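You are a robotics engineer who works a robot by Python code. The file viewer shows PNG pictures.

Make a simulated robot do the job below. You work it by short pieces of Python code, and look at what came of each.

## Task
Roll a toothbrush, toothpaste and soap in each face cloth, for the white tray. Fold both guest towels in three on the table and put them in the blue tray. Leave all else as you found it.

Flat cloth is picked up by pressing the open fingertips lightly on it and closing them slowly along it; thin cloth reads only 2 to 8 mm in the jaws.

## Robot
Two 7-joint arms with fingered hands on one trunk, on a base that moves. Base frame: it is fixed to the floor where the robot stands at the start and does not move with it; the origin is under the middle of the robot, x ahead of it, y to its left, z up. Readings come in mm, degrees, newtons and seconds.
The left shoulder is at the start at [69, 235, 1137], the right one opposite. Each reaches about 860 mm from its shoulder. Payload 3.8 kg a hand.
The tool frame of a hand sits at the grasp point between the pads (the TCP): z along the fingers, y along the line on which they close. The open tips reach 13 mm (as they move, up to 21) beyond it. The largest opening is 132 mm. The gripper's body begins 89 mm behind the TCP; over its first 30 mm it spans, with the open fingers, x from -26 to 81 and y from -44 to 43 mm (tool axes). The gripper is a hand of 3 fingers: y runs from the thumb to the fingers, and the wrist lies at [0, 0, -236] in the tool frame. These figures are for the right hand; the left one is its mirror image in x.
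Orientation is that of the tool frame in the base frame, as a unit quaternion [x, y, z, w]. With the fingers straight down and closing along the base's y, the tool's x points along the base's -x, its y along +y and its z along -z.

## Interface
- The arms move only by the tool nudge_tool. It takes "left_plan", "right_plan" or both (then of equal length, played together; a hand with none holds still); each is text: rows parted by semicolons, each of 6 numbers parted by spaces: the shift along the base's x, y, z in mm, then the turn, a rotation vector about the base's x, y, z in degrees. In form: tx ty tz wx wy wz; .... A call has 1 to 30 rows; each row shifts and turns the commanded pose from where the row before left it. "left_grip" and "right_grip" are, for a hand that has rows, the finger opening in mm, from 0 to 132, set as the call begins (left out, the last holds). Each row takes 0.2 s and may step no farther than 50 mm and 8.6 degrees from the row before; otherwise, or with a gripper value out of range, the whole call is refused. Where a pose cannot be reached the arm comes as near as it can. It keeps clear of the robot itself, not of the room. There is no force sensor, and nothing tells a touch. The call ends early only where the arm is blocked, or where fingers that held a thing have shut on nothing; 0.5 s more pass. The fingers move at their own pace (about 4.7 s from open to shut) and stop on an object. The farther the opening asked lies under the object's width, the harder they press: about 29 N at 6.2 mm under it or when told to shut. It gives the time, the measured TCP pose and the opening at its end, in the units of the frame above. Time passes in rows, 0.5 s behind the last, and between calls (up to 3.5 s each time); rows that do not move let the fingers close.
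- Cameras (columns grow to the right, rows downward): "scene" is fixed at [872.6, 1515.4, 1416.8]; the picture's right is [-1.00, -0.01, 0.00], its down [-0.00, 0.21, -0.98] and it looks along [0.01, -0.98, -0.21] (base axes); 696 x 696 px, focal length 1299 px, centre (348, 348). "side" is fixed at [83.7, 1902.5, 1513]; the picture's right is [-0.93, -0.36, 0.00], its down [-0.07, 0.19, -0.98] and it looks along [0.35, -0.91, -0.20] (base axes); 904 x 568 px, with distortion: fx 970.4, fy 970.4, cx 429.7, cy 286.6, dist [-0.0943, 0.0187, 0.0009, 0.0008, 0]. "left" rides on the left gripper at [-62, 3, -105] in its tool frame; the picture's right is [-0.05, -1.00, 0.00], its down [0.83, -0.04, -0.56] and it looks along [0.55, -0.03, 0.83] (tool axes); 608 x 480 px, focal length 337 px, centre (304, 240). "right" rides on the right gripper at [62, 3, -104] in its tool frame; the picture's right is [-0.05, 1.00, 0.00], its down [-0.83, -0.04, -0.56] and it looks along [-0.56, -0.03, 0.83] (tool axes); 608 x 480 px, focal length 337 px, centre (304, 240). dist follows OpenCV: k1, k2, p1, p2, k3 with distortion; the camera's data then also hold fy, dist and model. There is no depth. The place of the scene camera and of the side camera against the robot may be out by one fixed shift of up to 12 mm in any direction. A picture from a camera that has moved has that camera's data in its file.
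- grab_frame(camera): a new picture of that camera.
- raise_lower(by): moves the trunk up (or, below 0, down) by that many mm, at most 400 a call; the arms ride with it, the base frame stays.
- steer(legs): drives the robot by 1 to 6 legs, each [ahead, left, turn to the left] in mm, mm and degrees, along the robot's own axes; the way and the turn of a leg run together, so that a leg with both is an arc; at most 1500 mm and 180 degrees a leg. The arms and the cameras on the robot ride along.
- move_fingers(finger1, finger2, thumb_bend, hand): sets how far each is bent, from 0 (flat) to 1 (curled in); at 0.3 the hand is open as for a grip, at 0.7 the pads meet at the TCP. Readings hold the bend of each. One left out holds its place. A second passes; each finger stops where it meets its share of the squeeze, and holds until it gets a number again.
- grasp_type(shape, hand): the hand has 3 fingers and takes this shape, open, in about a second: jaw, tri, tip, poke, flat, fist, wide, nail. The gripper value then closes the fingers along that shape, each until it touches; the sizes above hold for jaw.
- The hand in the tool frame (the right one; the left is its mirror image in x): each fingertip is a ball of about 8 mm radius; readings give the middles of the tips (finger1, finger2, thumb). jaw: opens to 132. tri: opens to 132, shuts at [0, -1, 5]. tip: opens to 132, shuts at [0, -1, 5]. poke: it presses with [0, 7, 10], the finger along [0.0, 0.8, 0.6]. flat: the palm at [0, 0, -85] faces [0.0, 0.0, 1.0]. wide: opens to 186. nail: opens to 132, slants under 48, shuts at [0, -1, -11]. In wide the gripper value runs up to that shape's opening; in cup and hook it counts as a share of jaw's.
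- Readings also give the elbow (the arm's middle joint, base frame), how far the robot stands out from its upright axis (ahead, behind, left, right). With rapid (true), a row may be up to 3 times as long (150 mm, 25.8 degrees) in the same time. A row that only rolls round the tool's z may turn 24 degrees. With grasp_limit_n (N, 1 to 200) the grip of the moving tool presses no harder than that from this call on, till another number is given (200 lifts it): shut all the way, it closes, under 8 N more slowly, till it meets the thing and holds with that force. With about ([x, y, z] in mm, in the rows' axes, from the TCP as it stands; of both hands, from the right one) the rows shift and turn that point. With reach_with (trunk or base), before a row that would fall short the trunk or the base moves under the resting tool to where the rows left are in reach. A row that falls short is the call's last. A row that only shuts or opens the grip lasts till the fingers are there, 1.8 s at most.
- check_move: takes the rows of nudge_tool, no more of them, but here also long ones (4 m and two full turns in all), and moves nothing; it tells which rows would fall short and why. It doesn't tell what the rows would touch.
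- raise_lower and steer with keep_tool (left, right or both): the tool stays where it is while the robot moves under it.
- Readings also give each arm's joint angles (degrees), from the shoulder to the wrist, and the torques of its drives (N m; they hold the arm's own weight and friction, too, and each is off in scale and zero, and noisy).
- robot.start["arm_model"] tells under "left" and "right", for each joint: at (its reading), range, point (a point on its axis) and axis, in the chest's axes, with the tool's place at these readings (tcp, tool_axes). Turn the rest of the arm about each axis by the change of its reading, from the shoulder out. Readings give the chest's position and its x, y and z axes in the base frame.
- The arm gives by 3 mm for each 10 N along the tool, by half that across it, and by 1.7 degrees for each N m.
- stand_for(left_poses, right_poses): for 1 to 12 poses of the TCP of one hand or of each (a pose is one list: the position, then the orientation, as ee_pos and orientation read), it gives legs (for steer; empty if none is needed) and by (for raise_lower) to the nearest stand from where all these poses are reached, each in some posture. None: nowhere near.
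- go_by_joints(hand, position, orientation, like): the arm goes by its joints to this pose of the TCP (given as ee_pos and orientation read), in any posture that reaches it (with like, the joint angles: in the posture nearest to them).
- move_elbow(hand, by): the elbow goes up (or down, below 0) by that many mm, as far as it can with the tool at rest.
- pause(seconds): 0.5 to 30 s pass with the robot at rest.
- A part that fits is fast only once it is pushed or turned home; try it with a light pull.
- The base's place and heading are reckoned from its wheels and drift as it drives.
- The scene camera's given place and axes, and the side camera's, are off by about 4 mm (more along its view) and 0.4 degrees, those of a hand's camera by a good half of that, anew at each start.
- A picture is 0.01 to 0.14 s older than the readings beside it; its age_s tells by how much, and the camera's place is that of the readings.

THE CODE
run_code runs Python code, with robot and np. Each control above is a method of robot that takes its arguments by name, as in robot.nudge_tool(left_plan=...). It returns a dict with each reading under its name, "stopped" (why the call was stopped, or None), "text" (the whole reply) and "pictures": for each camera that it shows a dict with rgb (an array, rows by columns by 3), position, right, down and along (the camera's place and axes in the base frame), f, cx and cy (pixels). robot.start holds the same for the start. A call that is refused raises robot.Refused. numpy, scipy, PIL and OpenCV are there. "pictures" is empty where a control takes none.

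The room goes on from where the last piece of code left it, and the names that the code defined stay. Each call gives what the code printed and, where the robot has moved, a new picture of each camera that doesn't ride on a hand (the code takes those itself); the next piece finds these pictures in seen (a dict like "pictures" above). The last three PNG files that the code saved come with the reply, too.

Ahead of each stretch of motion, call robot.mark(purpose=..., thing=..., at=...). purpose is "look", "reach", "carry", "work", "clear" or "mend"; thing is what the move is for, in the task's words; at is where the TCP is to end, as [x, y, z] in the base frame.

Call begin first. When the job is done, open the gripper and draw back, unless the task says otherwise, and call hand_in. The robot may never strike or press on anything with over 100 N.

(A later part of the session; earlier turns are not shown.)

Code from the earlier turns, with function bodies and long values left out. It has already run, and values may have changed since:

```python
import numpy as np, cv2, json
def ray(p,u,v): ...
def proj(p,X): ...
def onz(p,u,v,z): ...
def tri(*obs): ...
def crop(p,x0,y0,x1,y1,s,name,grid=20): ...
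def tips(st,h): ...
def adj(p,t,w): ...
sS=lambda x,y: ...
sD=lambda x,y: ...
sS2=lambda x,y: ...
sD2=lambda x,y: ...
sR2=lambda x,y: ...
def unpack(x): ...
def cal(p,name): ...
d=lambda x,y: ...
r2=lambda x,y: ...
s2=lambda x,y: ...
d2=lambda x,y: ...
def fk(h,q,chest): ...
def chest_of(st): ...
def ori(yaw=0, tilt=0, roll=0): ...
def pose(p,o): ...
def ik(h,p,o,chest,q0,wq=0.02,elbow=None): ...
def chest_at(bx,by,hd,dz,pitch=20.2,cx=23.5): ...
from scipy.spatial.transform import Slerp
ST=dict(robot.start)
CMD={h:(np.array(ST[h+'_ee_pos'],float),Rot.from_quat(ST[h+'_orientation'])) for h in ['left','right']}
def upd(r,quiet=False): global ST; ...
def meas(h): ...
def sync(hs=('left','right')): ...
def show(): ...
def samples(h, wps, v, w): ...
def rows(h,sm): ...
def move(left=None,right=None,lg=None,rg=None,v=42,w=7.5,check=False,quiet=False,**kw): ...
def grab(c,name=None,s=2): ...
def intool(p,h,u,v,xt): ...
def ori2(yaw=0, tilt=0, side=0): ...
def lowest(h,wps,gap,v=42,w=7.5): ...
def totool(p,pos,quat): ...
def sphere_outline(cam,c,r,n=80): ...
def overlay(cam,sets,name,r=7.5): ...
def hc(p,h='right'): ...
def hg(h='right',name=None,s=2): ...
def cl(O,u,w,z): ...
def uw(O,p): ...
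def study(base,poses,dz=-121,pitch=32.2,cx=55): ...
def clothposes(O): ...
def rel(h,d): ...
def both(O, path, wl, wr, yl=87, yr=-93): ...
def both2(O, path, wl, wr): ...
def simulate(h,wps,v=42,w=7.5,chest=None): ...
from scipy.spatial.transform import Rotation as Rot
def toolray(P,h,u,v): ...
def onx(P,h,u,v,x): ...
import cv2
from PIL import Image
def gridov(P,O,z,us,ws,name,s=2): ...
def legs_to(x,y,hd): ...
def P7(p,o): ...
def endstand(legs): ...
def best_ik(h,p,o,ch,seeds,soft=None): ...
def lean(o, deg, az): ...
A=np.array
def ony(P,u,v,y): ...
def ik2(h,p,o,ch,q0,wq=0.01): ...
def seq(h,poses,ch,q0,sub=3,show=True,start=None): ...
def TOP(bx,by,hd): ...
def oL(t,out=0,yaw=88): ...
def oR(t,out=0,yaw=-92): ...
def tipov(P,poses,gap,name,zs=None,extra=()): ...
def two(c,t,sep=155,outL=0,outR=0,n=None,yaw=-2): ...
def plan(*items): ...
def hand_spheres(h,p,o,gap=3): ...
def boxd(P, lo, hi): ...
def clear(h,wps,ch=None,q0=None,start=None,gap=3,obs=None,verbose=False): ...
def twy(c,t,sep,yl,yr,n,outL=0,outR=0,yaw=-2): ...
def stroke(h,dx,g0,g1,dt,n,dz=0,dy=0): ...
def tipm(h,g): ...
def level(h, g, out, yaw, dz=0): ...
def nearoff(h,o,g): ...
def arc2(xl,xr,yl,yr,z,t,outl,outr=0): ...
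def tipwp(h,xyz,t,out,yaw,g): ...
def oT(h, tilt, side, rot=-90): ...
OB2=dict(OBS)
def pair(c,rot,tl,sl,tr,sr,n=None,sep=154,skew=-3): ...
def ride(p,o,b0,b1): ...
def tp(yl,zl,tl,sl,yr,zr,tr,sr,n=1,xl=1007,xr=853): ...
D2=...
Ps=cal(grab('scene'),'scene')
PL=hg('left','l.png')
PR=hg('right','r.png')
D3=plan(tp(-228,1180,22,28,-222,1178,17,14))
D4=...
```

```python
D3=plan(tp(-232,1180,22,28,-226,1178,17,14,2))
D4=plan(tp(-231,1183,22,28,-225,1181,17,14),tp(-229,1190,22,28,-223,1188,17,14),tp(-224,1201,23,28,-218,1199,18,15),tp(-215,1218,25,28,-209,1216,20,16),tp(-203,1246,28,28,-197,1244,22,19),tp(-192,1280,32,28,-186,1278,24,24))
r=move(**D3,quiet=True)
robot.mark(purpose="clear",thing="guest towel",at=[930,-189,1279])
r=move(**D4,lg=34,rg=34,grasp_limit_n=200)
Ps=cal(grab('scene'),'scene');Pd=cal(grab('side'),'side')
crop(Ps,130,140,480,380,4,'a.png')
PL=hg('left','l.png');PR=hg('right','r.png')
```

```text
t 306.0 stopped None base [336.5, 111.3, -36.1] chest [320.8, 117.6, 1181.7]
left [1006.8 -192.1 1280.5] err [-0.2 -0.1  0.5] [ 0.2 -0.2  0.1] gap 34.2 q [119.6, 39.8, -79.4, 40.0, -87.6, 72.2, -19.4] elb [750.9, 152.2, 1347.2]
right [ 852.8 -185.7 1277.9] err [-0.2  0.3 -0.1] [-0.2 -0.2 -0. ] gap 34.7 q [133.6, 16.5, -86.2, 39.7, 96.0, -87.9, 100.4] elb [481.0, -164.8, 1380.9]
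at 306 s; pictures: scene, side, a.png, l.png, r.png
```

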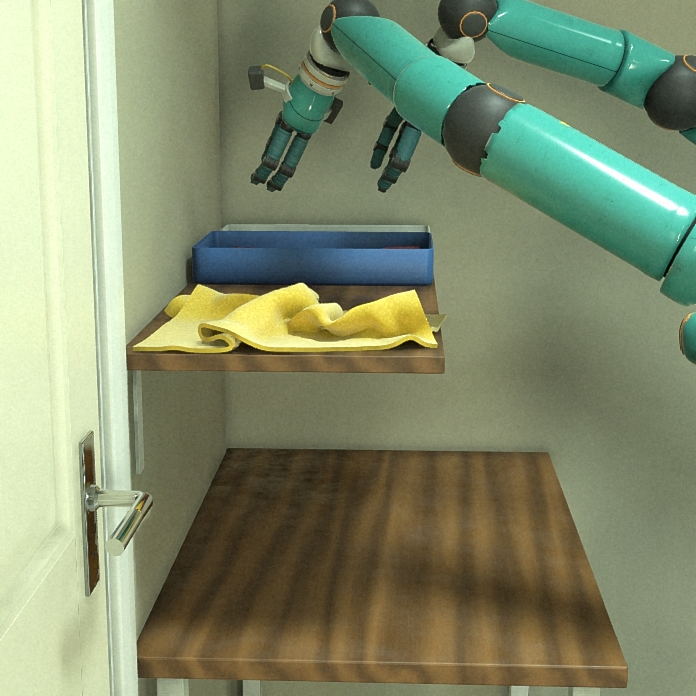

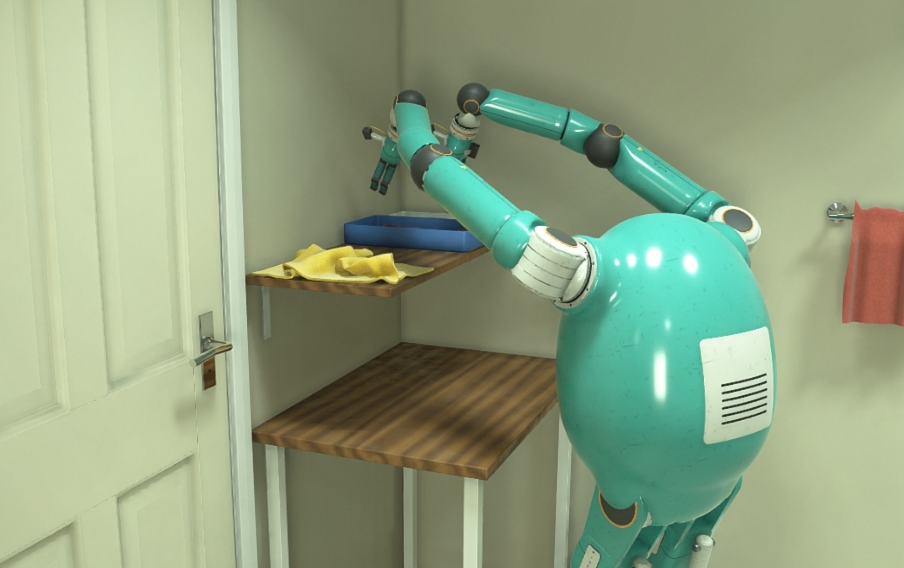

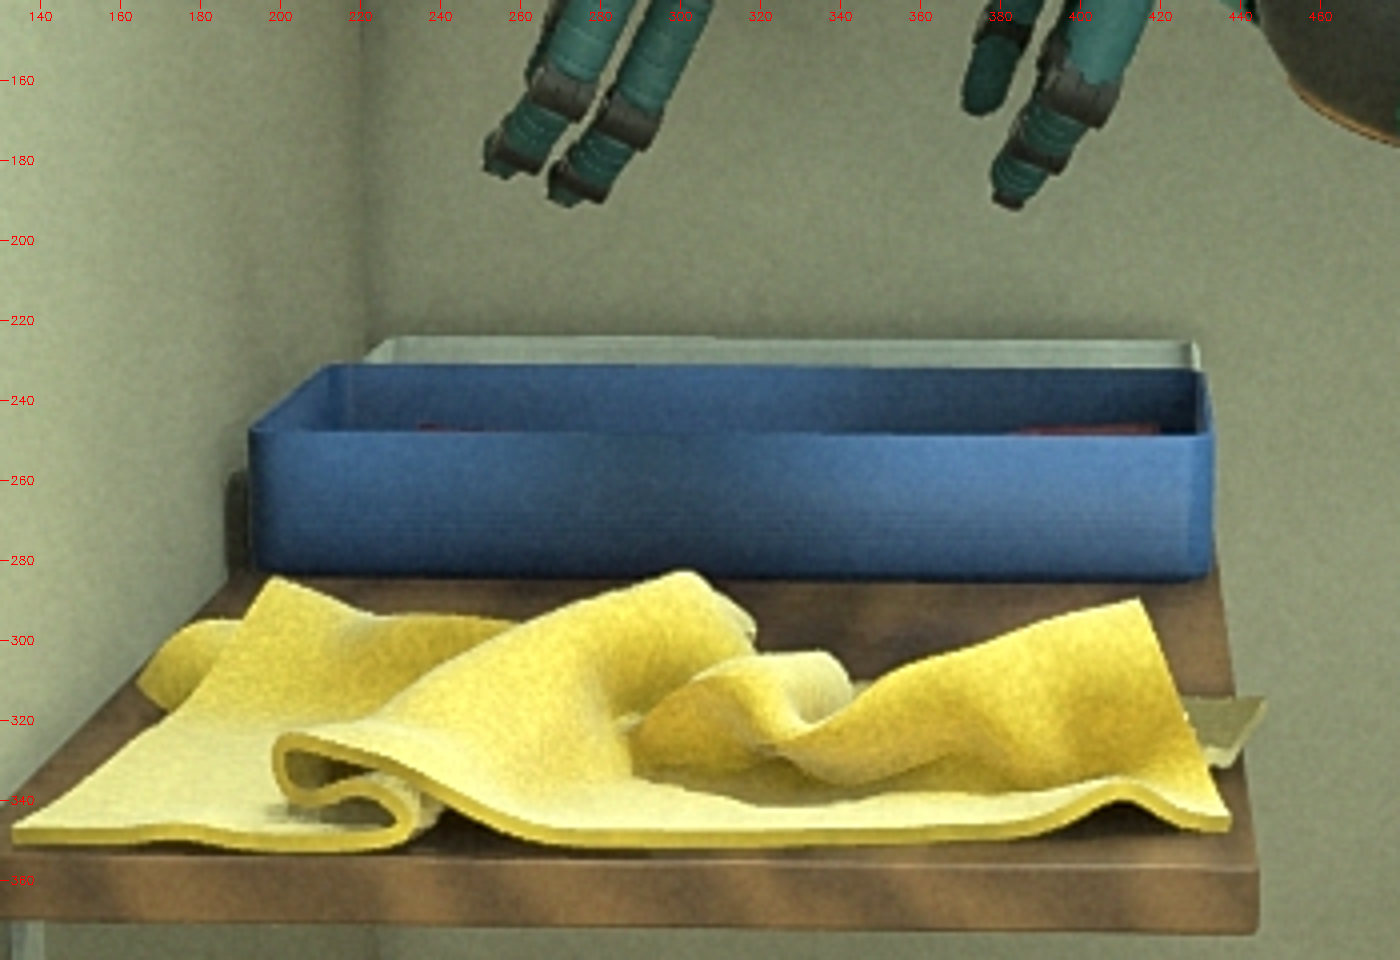

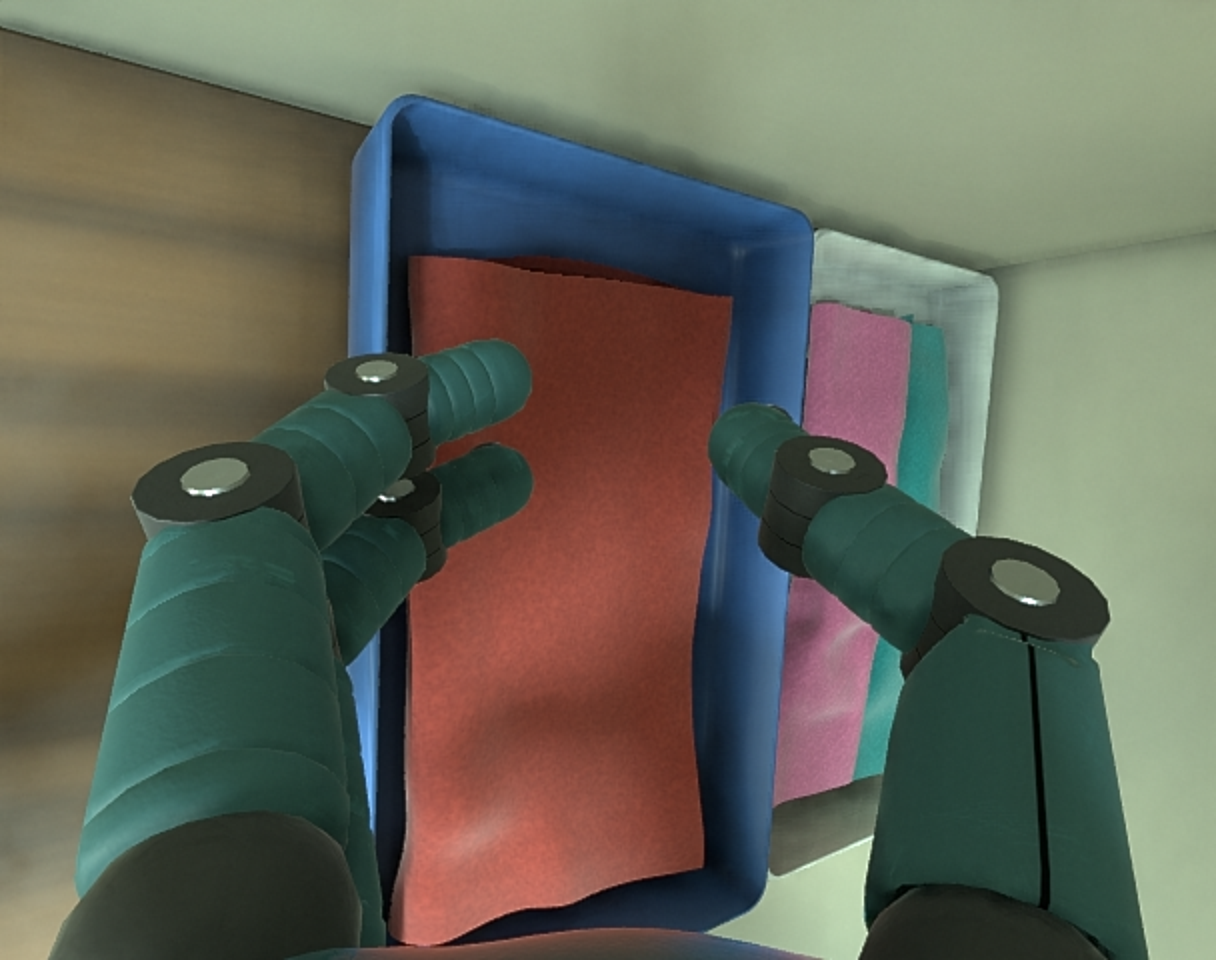

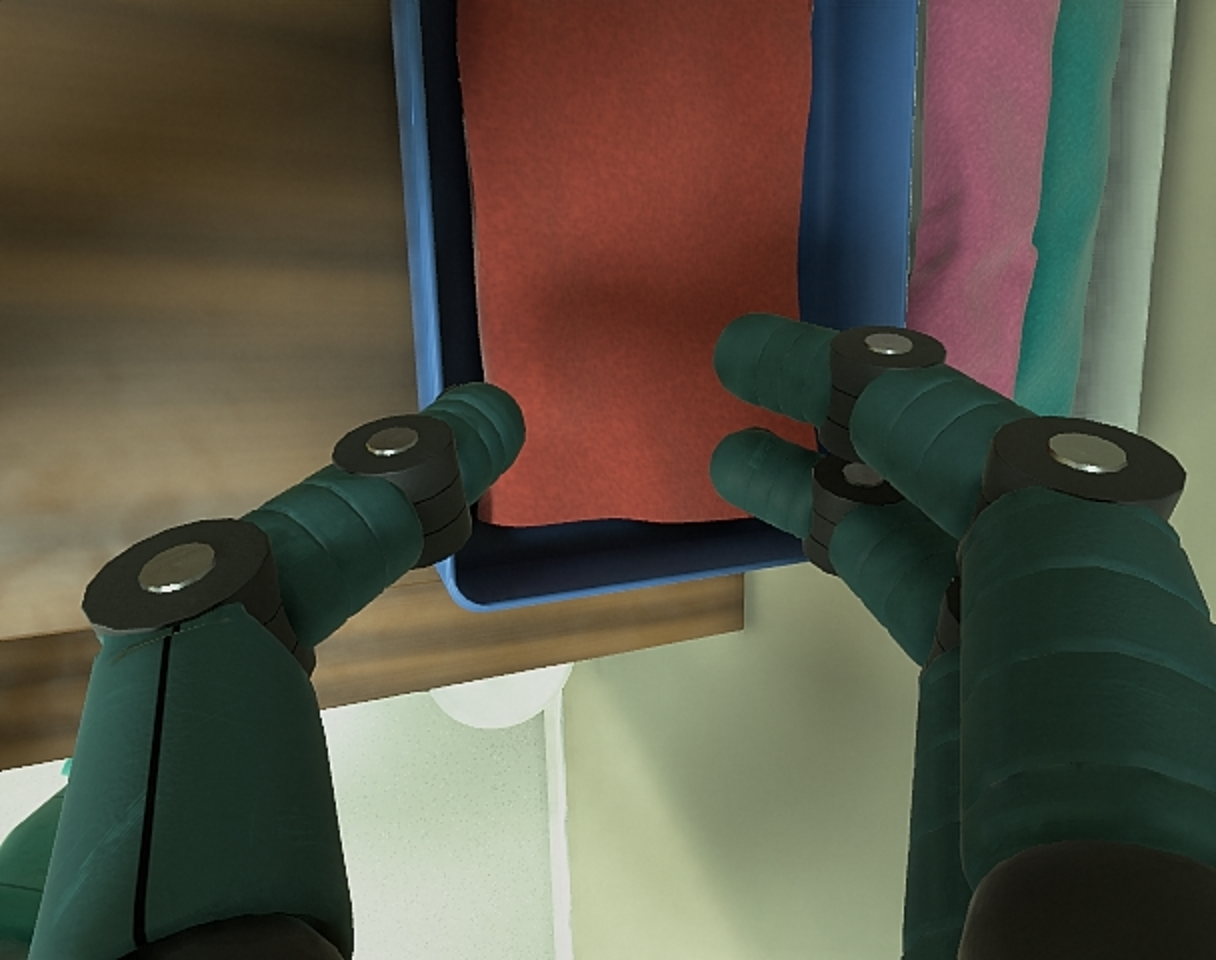

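```python
print('red in tray',[np.round(onz(PL,*uv,1153)) for uv in [(205,128),(366,148),(351,434),(196,465)]])
b0=ST['robot x, y, heading'];b1=(334,110,2);ch1=TOP(*b1)
HL=(A([770,205,1240]),oL(38,10,88));HR=(A([762,62,1240]),oR(38,6,-92))
pL=ride(*HL,b1,b0);pR=ride(*HR,b1,b0);print(pL[0],pR[0])
mid=lambda a,b,dz:( (a[0]+b[0])/2+[0,0,dz],Slerp([0,1],Rot.concatenate([a[1],b[1]]))(0.5))
BL=[mid(CMD['left'],pL,15)+(4,),pL+(4,)];BR=[mid(CMD['right'],pR,15)+(4,),pR+(4,)]
ql=clear('left',BL,obs=OB2,gap=50);qr=clear('right',BR,obs=OB2,gap=50)
for t in (45,60,70):
    print('tilt',t)
    clear('left',[(A([800,200,1150]),oL(t,14,88),3),(A([785,200,1134]),oL(t,14,88),1)],ch=ch1,q0=ql,start=HL,gap=30)
    clear('right',[(A([795,62,1150]),oR(t,8,-92),3),(A([780,62,1134]),oR(t,8,-92),1)],ch=ch1,q0=qr,start=HR,gap=30)
```

```text
red in tray [array([1064., -188., 1153.]), array([1066., -333., 1153.]), array([ 792., -330., 1153.]), array([ 820., -181., 1153.])]
[ 738.2  -83.  1240. ] [ 643.7 -190.6 1240. ]
  l [ 873. -137. 1275.] step 36/5.4 e 0.0 m 40 [122.  60. -78.  88. -87.  75.  30.] el [ 769.  263. 1370.] {}
  l [ 738.  -83. 1240.] step 37/5.4 e 0.0 m 24 [126.  69. -75. 120. -86.  75.  75.] el [ 762.  317. 1380.] {}
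  r [ 748. -188. 1274.] step 26/5.8 e 0.0 m 29 [135.  42. -84.  86.  95. -86. 100.] el [ 391. -269. 1418.] {}
  r [ 644. -191. 1240.] step 28/5.8 e 0.0 m 26 [133.  60. -80. 118.  94. -83.  90.] el [ 307. -329. 1413.] {}
tilt 45
  l [ 800.  200. 1150.] step 32/2.7 e 0.0 m 14 [ 113.   69.  -80.  130. -111.   64.   87.] el [ 566.  552. 1331.] {'shelf': -2}
  l [ 785.  200. 1134.] step 22/0.0 e 0.0 m 10 [ 110.   69.  -78.  134. -114.   66.   90.] el [ 569.  556. 1320.] {'shelf': 8}
  r [ 795.   62. 1150.] step 32/2.4 e 0.0 m 16 [123.  60. -87. 128.  71. -75. 102.] el [ 611. -259. 1370.] {'shelf': 2}
  r [ 780.   62. 1134.] step 22/0.0 e 0.0 m 12 [122.  59. -87. 132.  69. -77. 106.] el [ 615. -257. 1366.] {'shelf': 6}
tilt 60
  l [ 800.  200. 1150.] step 32/7.5 e 0.0 m 4 [  96.   67.  -67.  140. -136.   75.   92.] el [ 584.  563. 1268.] {'shelf': -8}
  l [ 785.  200. 1134.] step 22/0.0 e 0.0 m 2 [  76.   57.  -47.  142. -140.   89.   82.] el [ 602.  553. 1172.] {'shelf': 7}
  r [ 795.   62. 1150.] step 32/7.3 e 0.0 m 7 [122.  57. -90. 137.  51. -84. 114.] el [ 624. -247. 1361.] {'shelf': -4}
  r [ 780.   62. 1134.] step 22/0.0 e 0.0 m 4 [122.  55. -92. 140.  49. -86. 119.] el [ 628. -238. 1360.] {'shelf': 11}
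tilt 70
  l [ 800.  200. 1150.] step 32/10.8 e 0.0 m 0 [  80.   61.  -56.  144. -153.   83.   86.] el [ 596.  562. 1191.] {'shelf': -8}
  l [ 785.  200. 1134.] step 22/0.0 e 6.9 m 0 [  53.   33.  -28.  144. -164.   98.   52.] el [ 586.  482. 1009.] {'shelf': 3}
  r [ 795.   62. 1150.] step 32/10.7 e 0.0 m 3 [123.  53. -98. 141.  37. -90. 123.] el [ 630. -225. 1365.] {'shelf': -8}
  r [ 780.   62. 1134.] step 22/0.0 e 0.0 m 0 [ 138.   46. -115.  144.   38.  -85.  139.] el [ 605. -176. 1420.] {'shelf': 7}
at 306 s; pictures: none, as the robot has not moved
```

```python
for w in BL: print('L',np.round(w[0]),np.round(w[1].as_quat(),2),w[2:])
for w in BR: print('R',np.round(w[0]),np.round(w[1].as_quat(),2),w[2:])
print(OB2)
clear('left',BL,gap=34,obs=OB2); clear('right',BR,gap=34,obs=OB2)
print(legs_to(334,110,2))
show()
```

```text
L [ 873. -137. 1275.] [-0.2  0.9 -0.3  0.1] (4,)
L [ 738.  -83. 1240.] [-0.4  0.9 -0.3  0.1] (4,)
R [ 748. -188. 1274.] [0.9 0.2 0.2 0.2] (4,)
R [ 644. -191. 1240.] [0.8 0.4 0.2 0.3] (4,)
{'shelf': ([0, -530, 1111], [335, 254, 1131]), 'table': ([-197, -530, 770], [335, 256, 801]), 'backwall': ([330, -600, 0], [400, 900, 2500]), 'rwall': ([-900, -600, 0], [400, -526, 2500]), 'tl': ([0, -168, 1130], [316, -162, 1181]), 'tn': ([0, -343, 1130], [6, -162, 1181]), 'tf': ([310, -343, 1130], [316, -162, 1181]), 'tr': ([0, -530, 1130], [316, -339, 1183]), 'yel': ([-12, 40, 1130], [330, 245, 1180])}
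  l [ 873. -137. 1275.] step 36/5.4 e 0.0 m 40 [122.  60. -78.  88. -87.  75.  30.] el [ 769.  263. 1370.] {}
  l [ 738.  -83. 1240.] step 37/5.4 e 0.0 m 24 [126.  69. -75. 120. -86.  75.  75.] el [ 762.  317. 1380.] {}
  r [ 748. -188. 1274.] step 26/5.8 e 0.0 m 29 [135.  42. -84.  86.  95. -86. 100.] el [ 391. -269. 1418.] {}
  r [ 644. -191. 1240.] step 28/5.8 e 0.0 m 26 [133.  60. -80. 118.  94. -83.  90.] el [ 307. -329. 1413.] {}
[[-2.0464519582454774, -2.012758785704938, 38.1]]
t 306.0 stopped None base [336.5, 111.3, -36.1] chest [320.8, 117.6, 1181.7]
left [1006.8 -192.1 1280.5] err [-0.2 -0.1  0.5] [ 0.2 -0.2  0.1] gap 34.2 q [119.6, 39.8, -79.4, 40.0, -87.6, 72.2, -19.4] elb [750.9, 152.2, 1347.2]
right [ 852.8 -185.7 1277.9] err [-0.2  0.3 -0.1] [-0.2 -0.2 -0. ] gap 34.7 q [133.6, 16.5, -86.2, 39.7, 96.0, -87.9, 100.4] elb [481.0, -164.8, 1380.9]
at 306 s; pictures: none, as the robot has not moved
```

```python
robot.mark(purpose='clear',thing='red guest towel in the blue tray',at=[738,-83,1240])
r=move(left=BL,right=BR)
robot.mark(purpose='reach',thing='yellow guest towel',at=[770,205,1240])
r=robot.steer(legs=legs_to(334,110,2)); print(r['stopped']); upd(r); sync()
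PL=hg('left','L.png'); PR=hg('right','R.png')
```

```text
t 308.7 stopped None base [336.5, 111.3, -36.1] chest [321.0, 117.5, 1181.4]
left [ 737.4  -83.7 1240.7] err [-0.8 -0.7  0.7] [ 0.  -0.2  0.1] gap 34.2 q [125.3, 69.0, -74.6, 119.8, -86.2, 75.7, 75.9] elb [763.0, 315.0, 1378.9]
right [ 643.3 -190.9 1240. ] err [-0.4 -0.3  0. ] [-0.   0.1  0.1] gap 34.7 q [134.2, 60.5, -81.3, 117.7, 94.6, -82.0, 90.2] elb [305.1, -328.0, 1415.1]
stopped in leg 1: the robot was blocked; the commanded pose is now the measured one
t 313.4 stopped stopped in leg 1: the robot was blocked; the commanded pose is now the measured one base [328.6, 104.3, -1.3] chest [314.5, 108.1, 1181.2]
left [ 771.5  179.9 1241. ] err [ 33.3 262.9   1. ] [ 0.1 -0.2 34.8] gap 34.2 q [125.3, 69.1, -74.5, 119.8, -86.2, 75.7, 75.8] elb [565.0, 521.9, 1379.2]
right [ 755.3   37.9 1240.6] err [111.6 228.5   0.6] [ 0.1 -0.  34.8] gap 34.7 q [134.2, 60.5, -81.3, 117.7, 94.7, -82.0, 90.2] elb [554.9, -267.1, 1414.9]
at 313 s; pictures: scene, side, L.png, R.png
```

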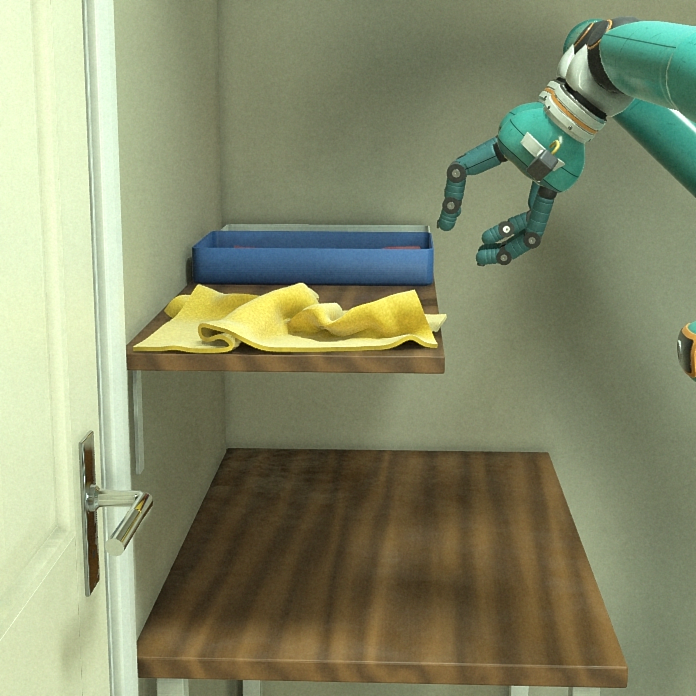

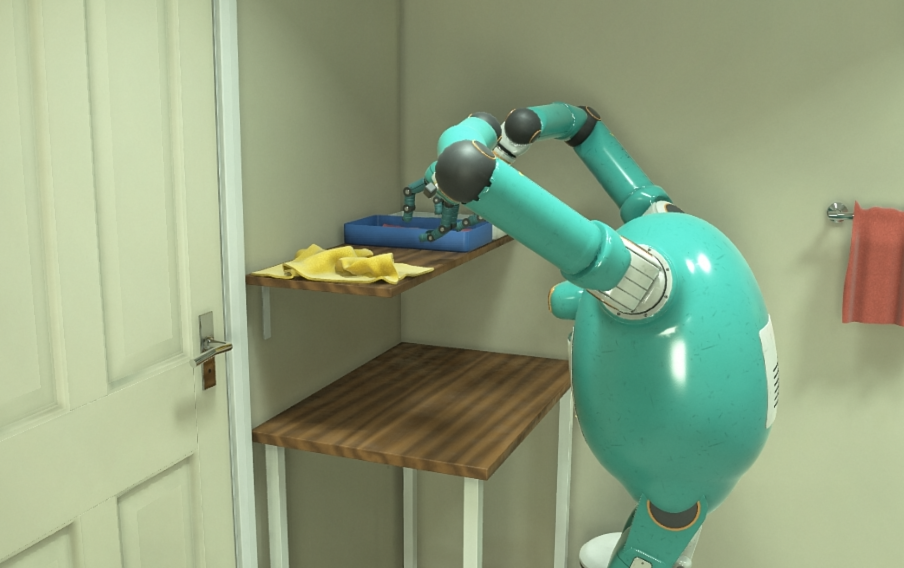

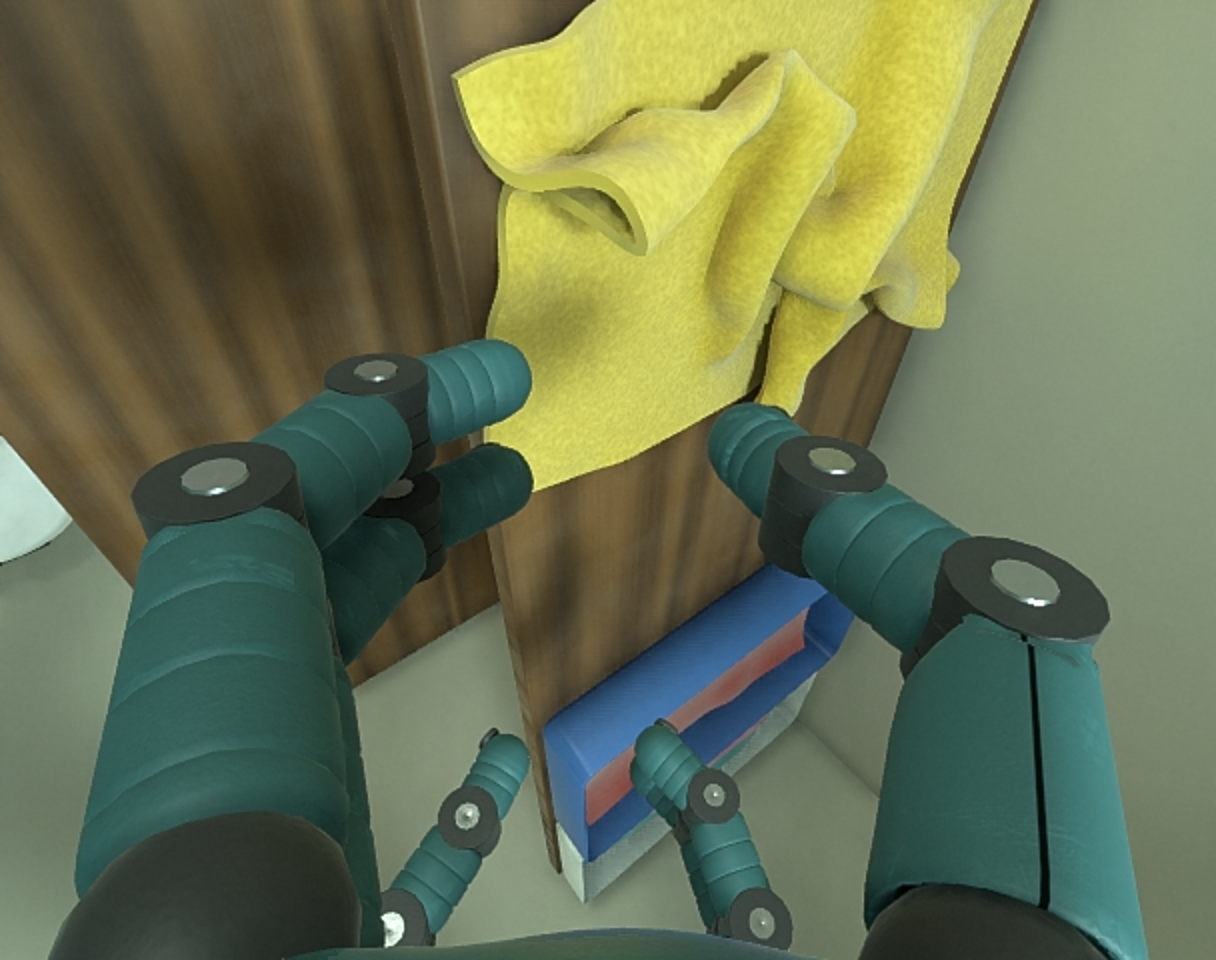

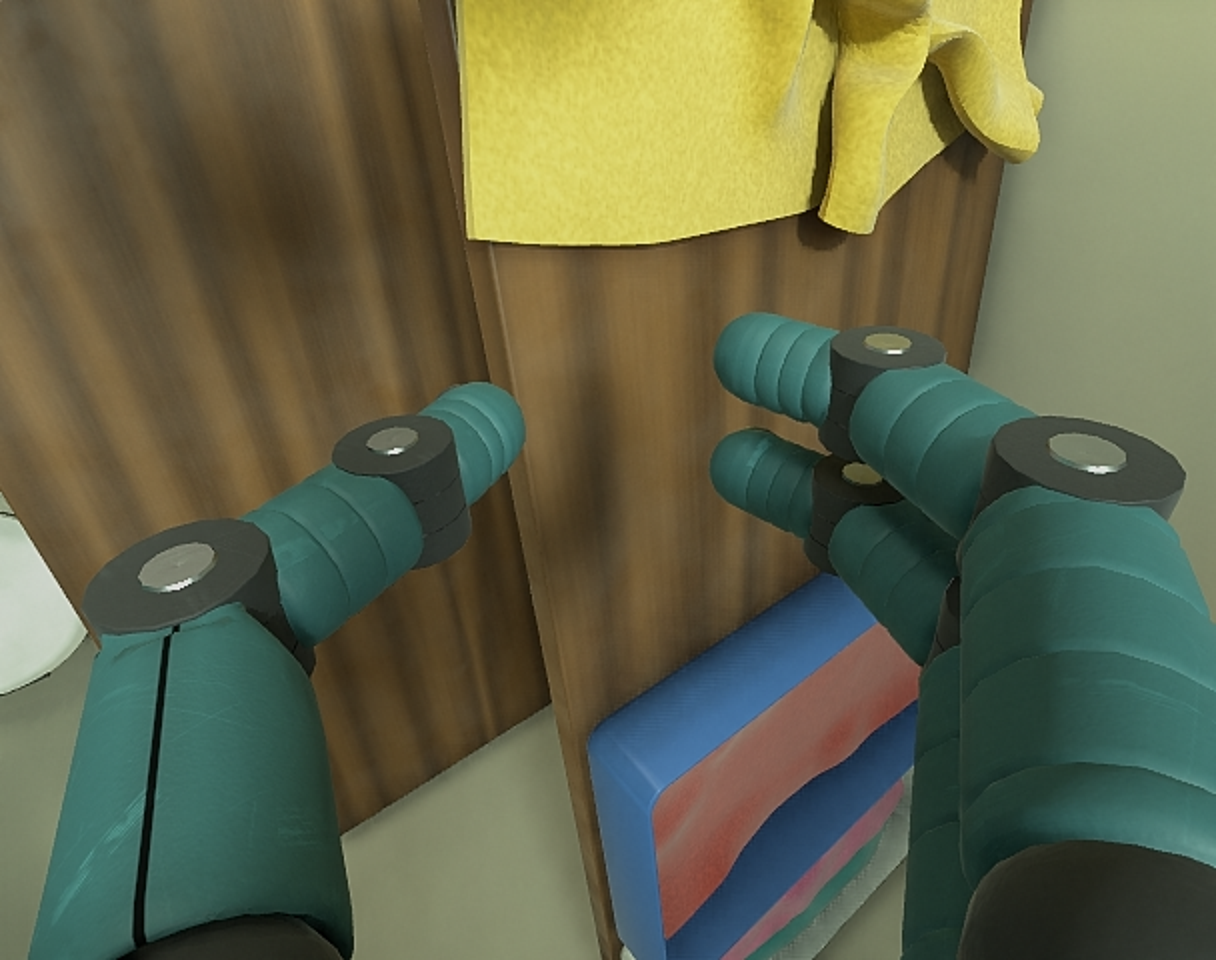

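```python
print(r['text'])
print([k for k in r.keys()])
S0=robot.start['pictures']
sd=seen['side']; sc=seen['scene']
a=S0['side']['rgb'].astype(int); b=sd['rgb'].astype(int)
Image.fromarray(np.concatenate([S0['side']['rgb'][300:568,200:904],sd['rgb'][300:568,200:904]],0)).resize((1408,1072),Image.BICUBIC).save('cmp.png')
Image.fromarray(np.concatenate([S0['scene']['rgb'][400:696],sc['rgb'][400:696]],0)).resize((1392,1184),Image.BICUBIC).save('cmp2.png')
```

```text
time: 313.4
left_ee_pos: [771.5, 179.9, 1241.0]
left_orientation: [-0.612, 0.714, -0.297, 0.161]
left_finger_gap: 34.2
left_shape: jaw
left_bend: [0.6, 0.6, 0.6]
left_fingertips: [[-11.3, 25.1, 5.5], [12.0, 25.5, 5.7], [0.1, -27.1, 3.7]]
left_joint angles: [125.3, 69.1, -74.5, 119.8, -86.2, 75.7, 75.8]
left_joint torques: [11.46, 2.11, 6.06, -2.66, -0.4, -0.41, -0.06]
left_elbow: [565.0, 521.9, 1379.2]
right_ee_pos: [755.3, 37.9, 1240.6]
right_orientation: [0.687, 0.649, 0.255, 0.205]
right_finger_gap: 34.7
right_shape: jaw
right_bend: [0.6, 0.6, 0.6]
right_fingertips: [[11.8, 24.6, 4.5], [-11.5, 25.5, 4.9], [0.4, -25.6, 3.8]]
right_joint angles: [134.2, 60.5, -81.3, 117.7, 94.7, -82.0, 90.2]
right_joint torques: [11.68, 0.62, 4.9, -4.52, -0.77, 0.27, 0.09]
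right_elbow: [554.9, -267.1, 1414.9]
trunk travel left (down, up): [-479.0, 3.0]
robot x, y, heading: [328.6, 104.3, -1.3]
stands out: [480.0, 280.0, 480.0, 430.0]
chest position: [314.5, 108.1, 1181.2]
chest axes: [[0.9906, -0.0205, -0.135], [0.0206, 0.9998, -0.0001], [0.1349, -0.0027, 0.9908]]
stopped in leg 1: the robot was blocked; the commanded pose is now the measured one
['stopped', 'text', 'time', 'left_ee_pos', 'left_orientation', 'left_finger_gap', 'left_shape', 'left_bend', 'left_fingertips', 'left_joint angles', 'left_joint torques', 'left_elbow', 'right_ee_pos', 'right_orientation', 'right_finger_gap', 'right_shape', 'right_bend', 'right_fingertips', 'right_joint angles', 'right_joint torques', 'right_elbow', 'trunk travel left (down, up)', 'robot x, y, heading', 'stands out', 'chest position', 'chest axes', 'stopped in leg 1', 'pictures']
at 313 s; pictures: cmp.png, cmp2.png
```

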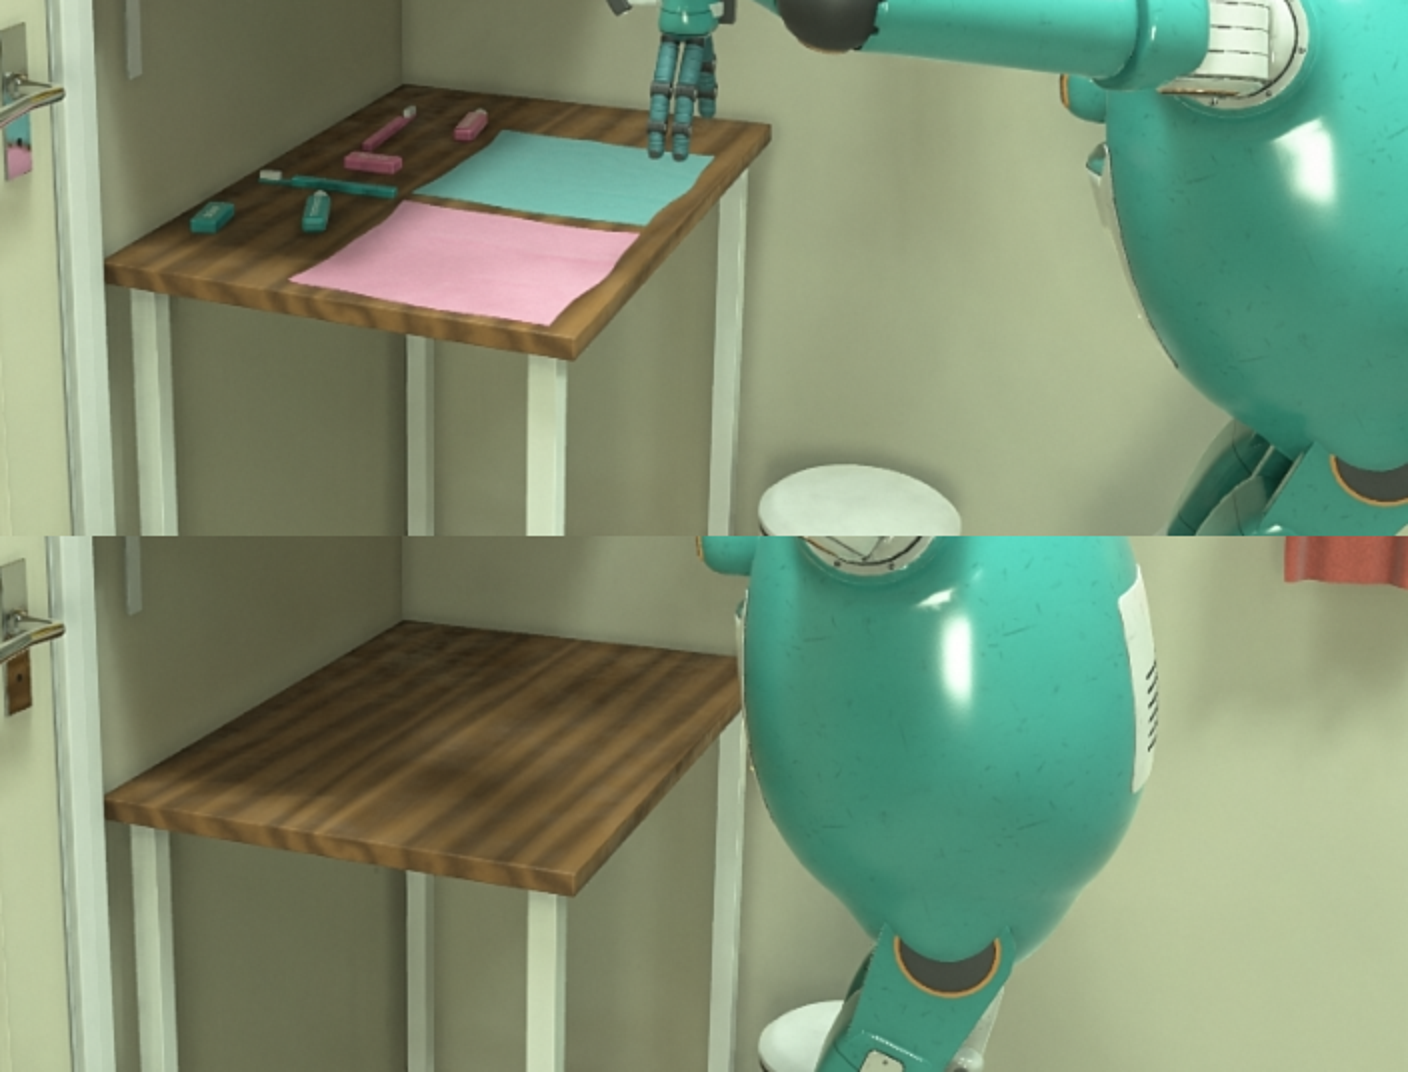

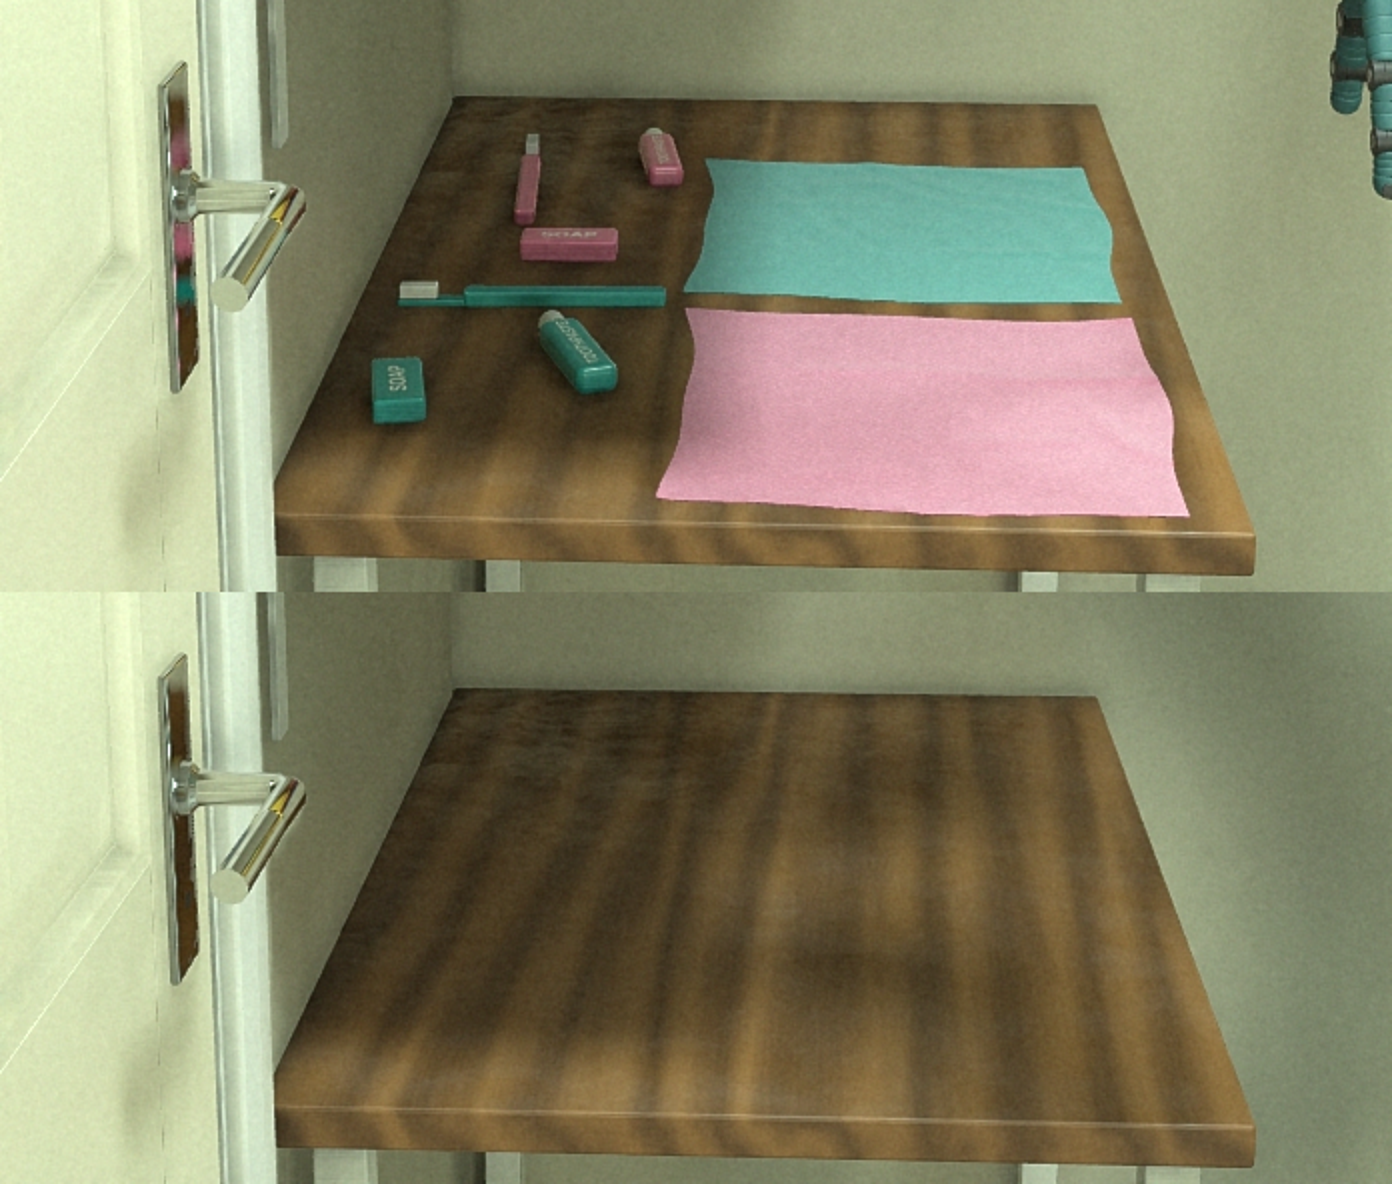

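```python
SC=cal(seen['scene'],'scene'); SD=cal(seen['side'],'side')
def ov(P,pts,lines,name,box=None,s=3):
    im=cv2.resize(np.ascontiguousarray(P['rgb']),None,fx=s,fy=s,interpolation=cv2.INTER_CUBIC)
    for X in pts:
        u=(proj(P,X)+0.5)*s; cv2.circle(im,(int(u[0]),int(u[1])),4,(255,0,0),-1)
    for a,b in lines:
        q=[(proj(P,A(a,float)+(A(b,float)-A(a,float))*f)+0.5)*s for f in np.linspace(0,1,12)]
        cv2.polylines(im,[np.int32(q)],False,(0,255,255),1)
    if box: im=im[box[1]*s:box[3]*s,box[0]*s:box[2]*s]
    Image.fromarray(im).save(name)
T=list(tips(ST,'left'))+list(tips(ST,'right'))
ov(SC,T,[],'a.png',(400,130,620,300),5)
ov(SD,T,[],'b.png',(380,170,520,270),7)
LN=[((785,-220,1130),(799,253,1130)),((785,-220,1112),(799,253,1112)),((579,-521,800.8),(602,259,800.8))]
ov(PR,[],[((785,-220,1130),(795,120,1130)),((579,-521,800.8),(590,-120,800.8))],'c.png',None,2)
print(np.round(T))
```

```text
[[ 757.  191. 1220.]
 [ 753.  169. 1222.]
 [ 795.  177. 1255.]
 [ 778.   48. 1253.]
 [ 778.   25. 1251.]
 [ 738.   40. 1222.]]
at 313 s; pictures: a.png, b.png, c.png
```

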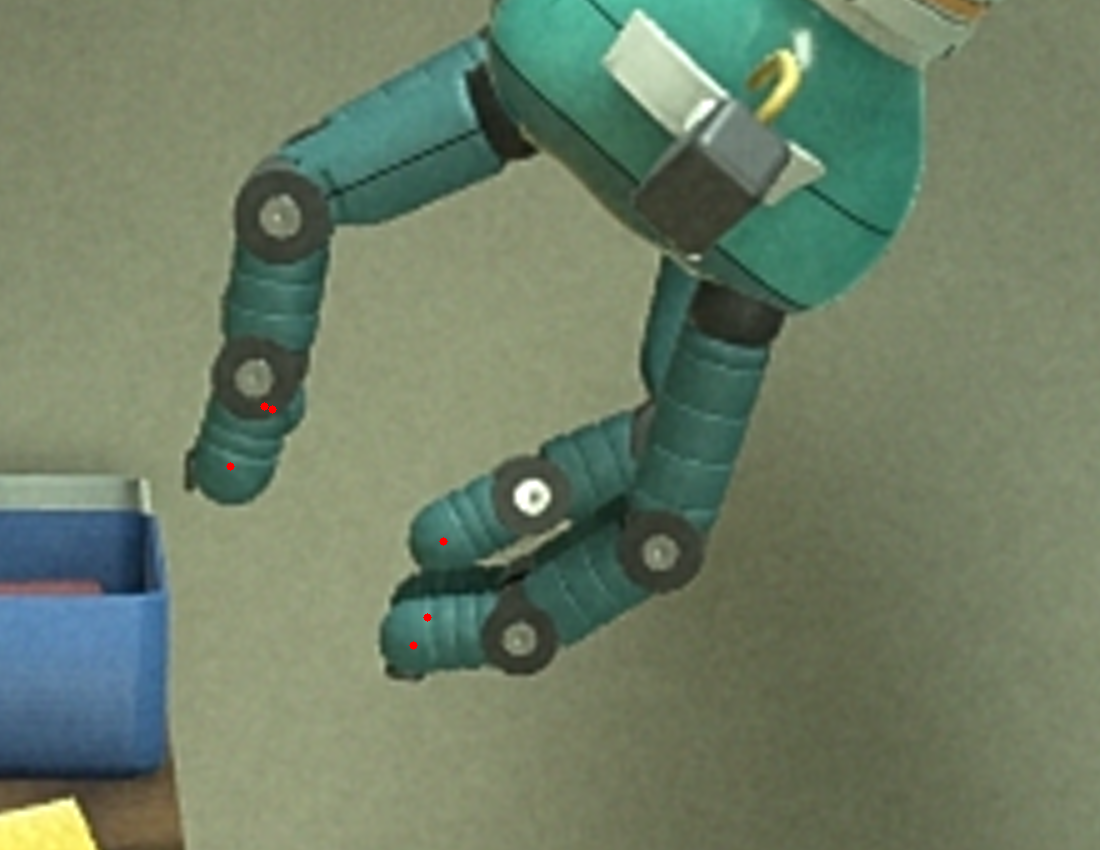

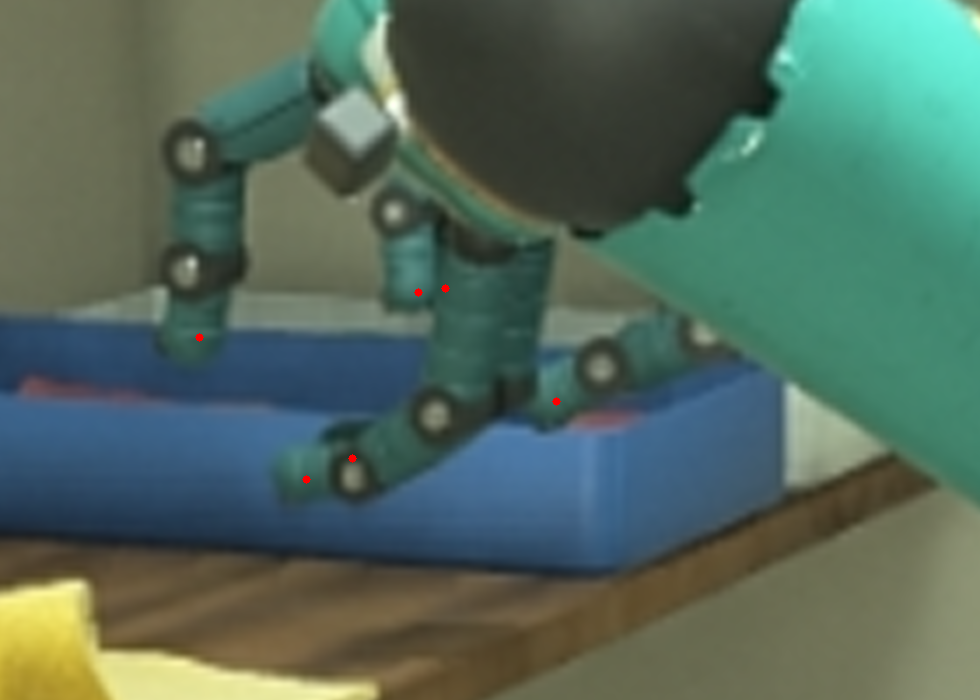

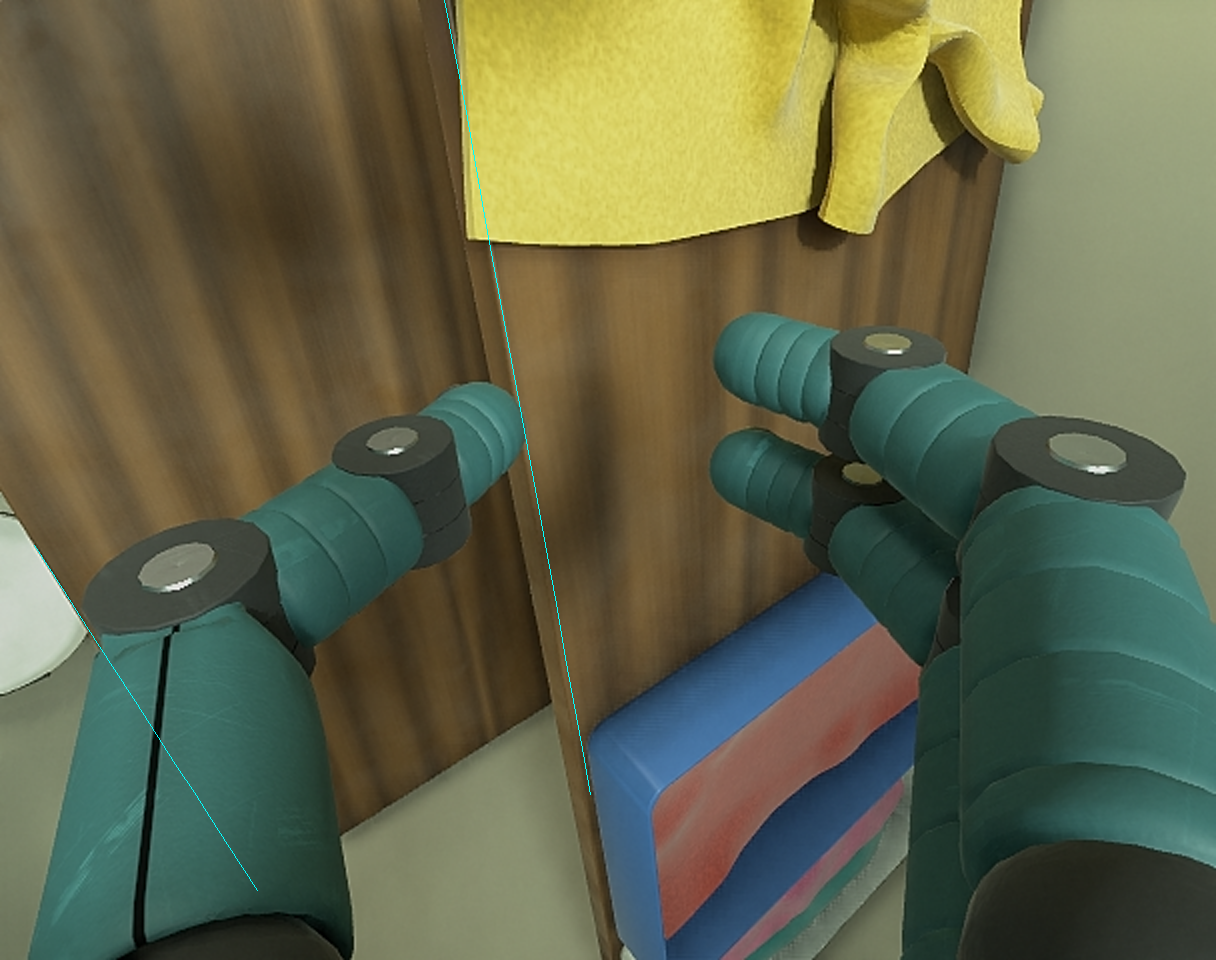

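```python
crop(SC,300,270,470,380,7,'a.png',10)
crop(PL,200,0,400,200,6,'b.png',10)
crop(SD,330,240,450,300,10,'c.png',10)
```

```text
at 313 s; pictures: a.png, b.png, c.png
```

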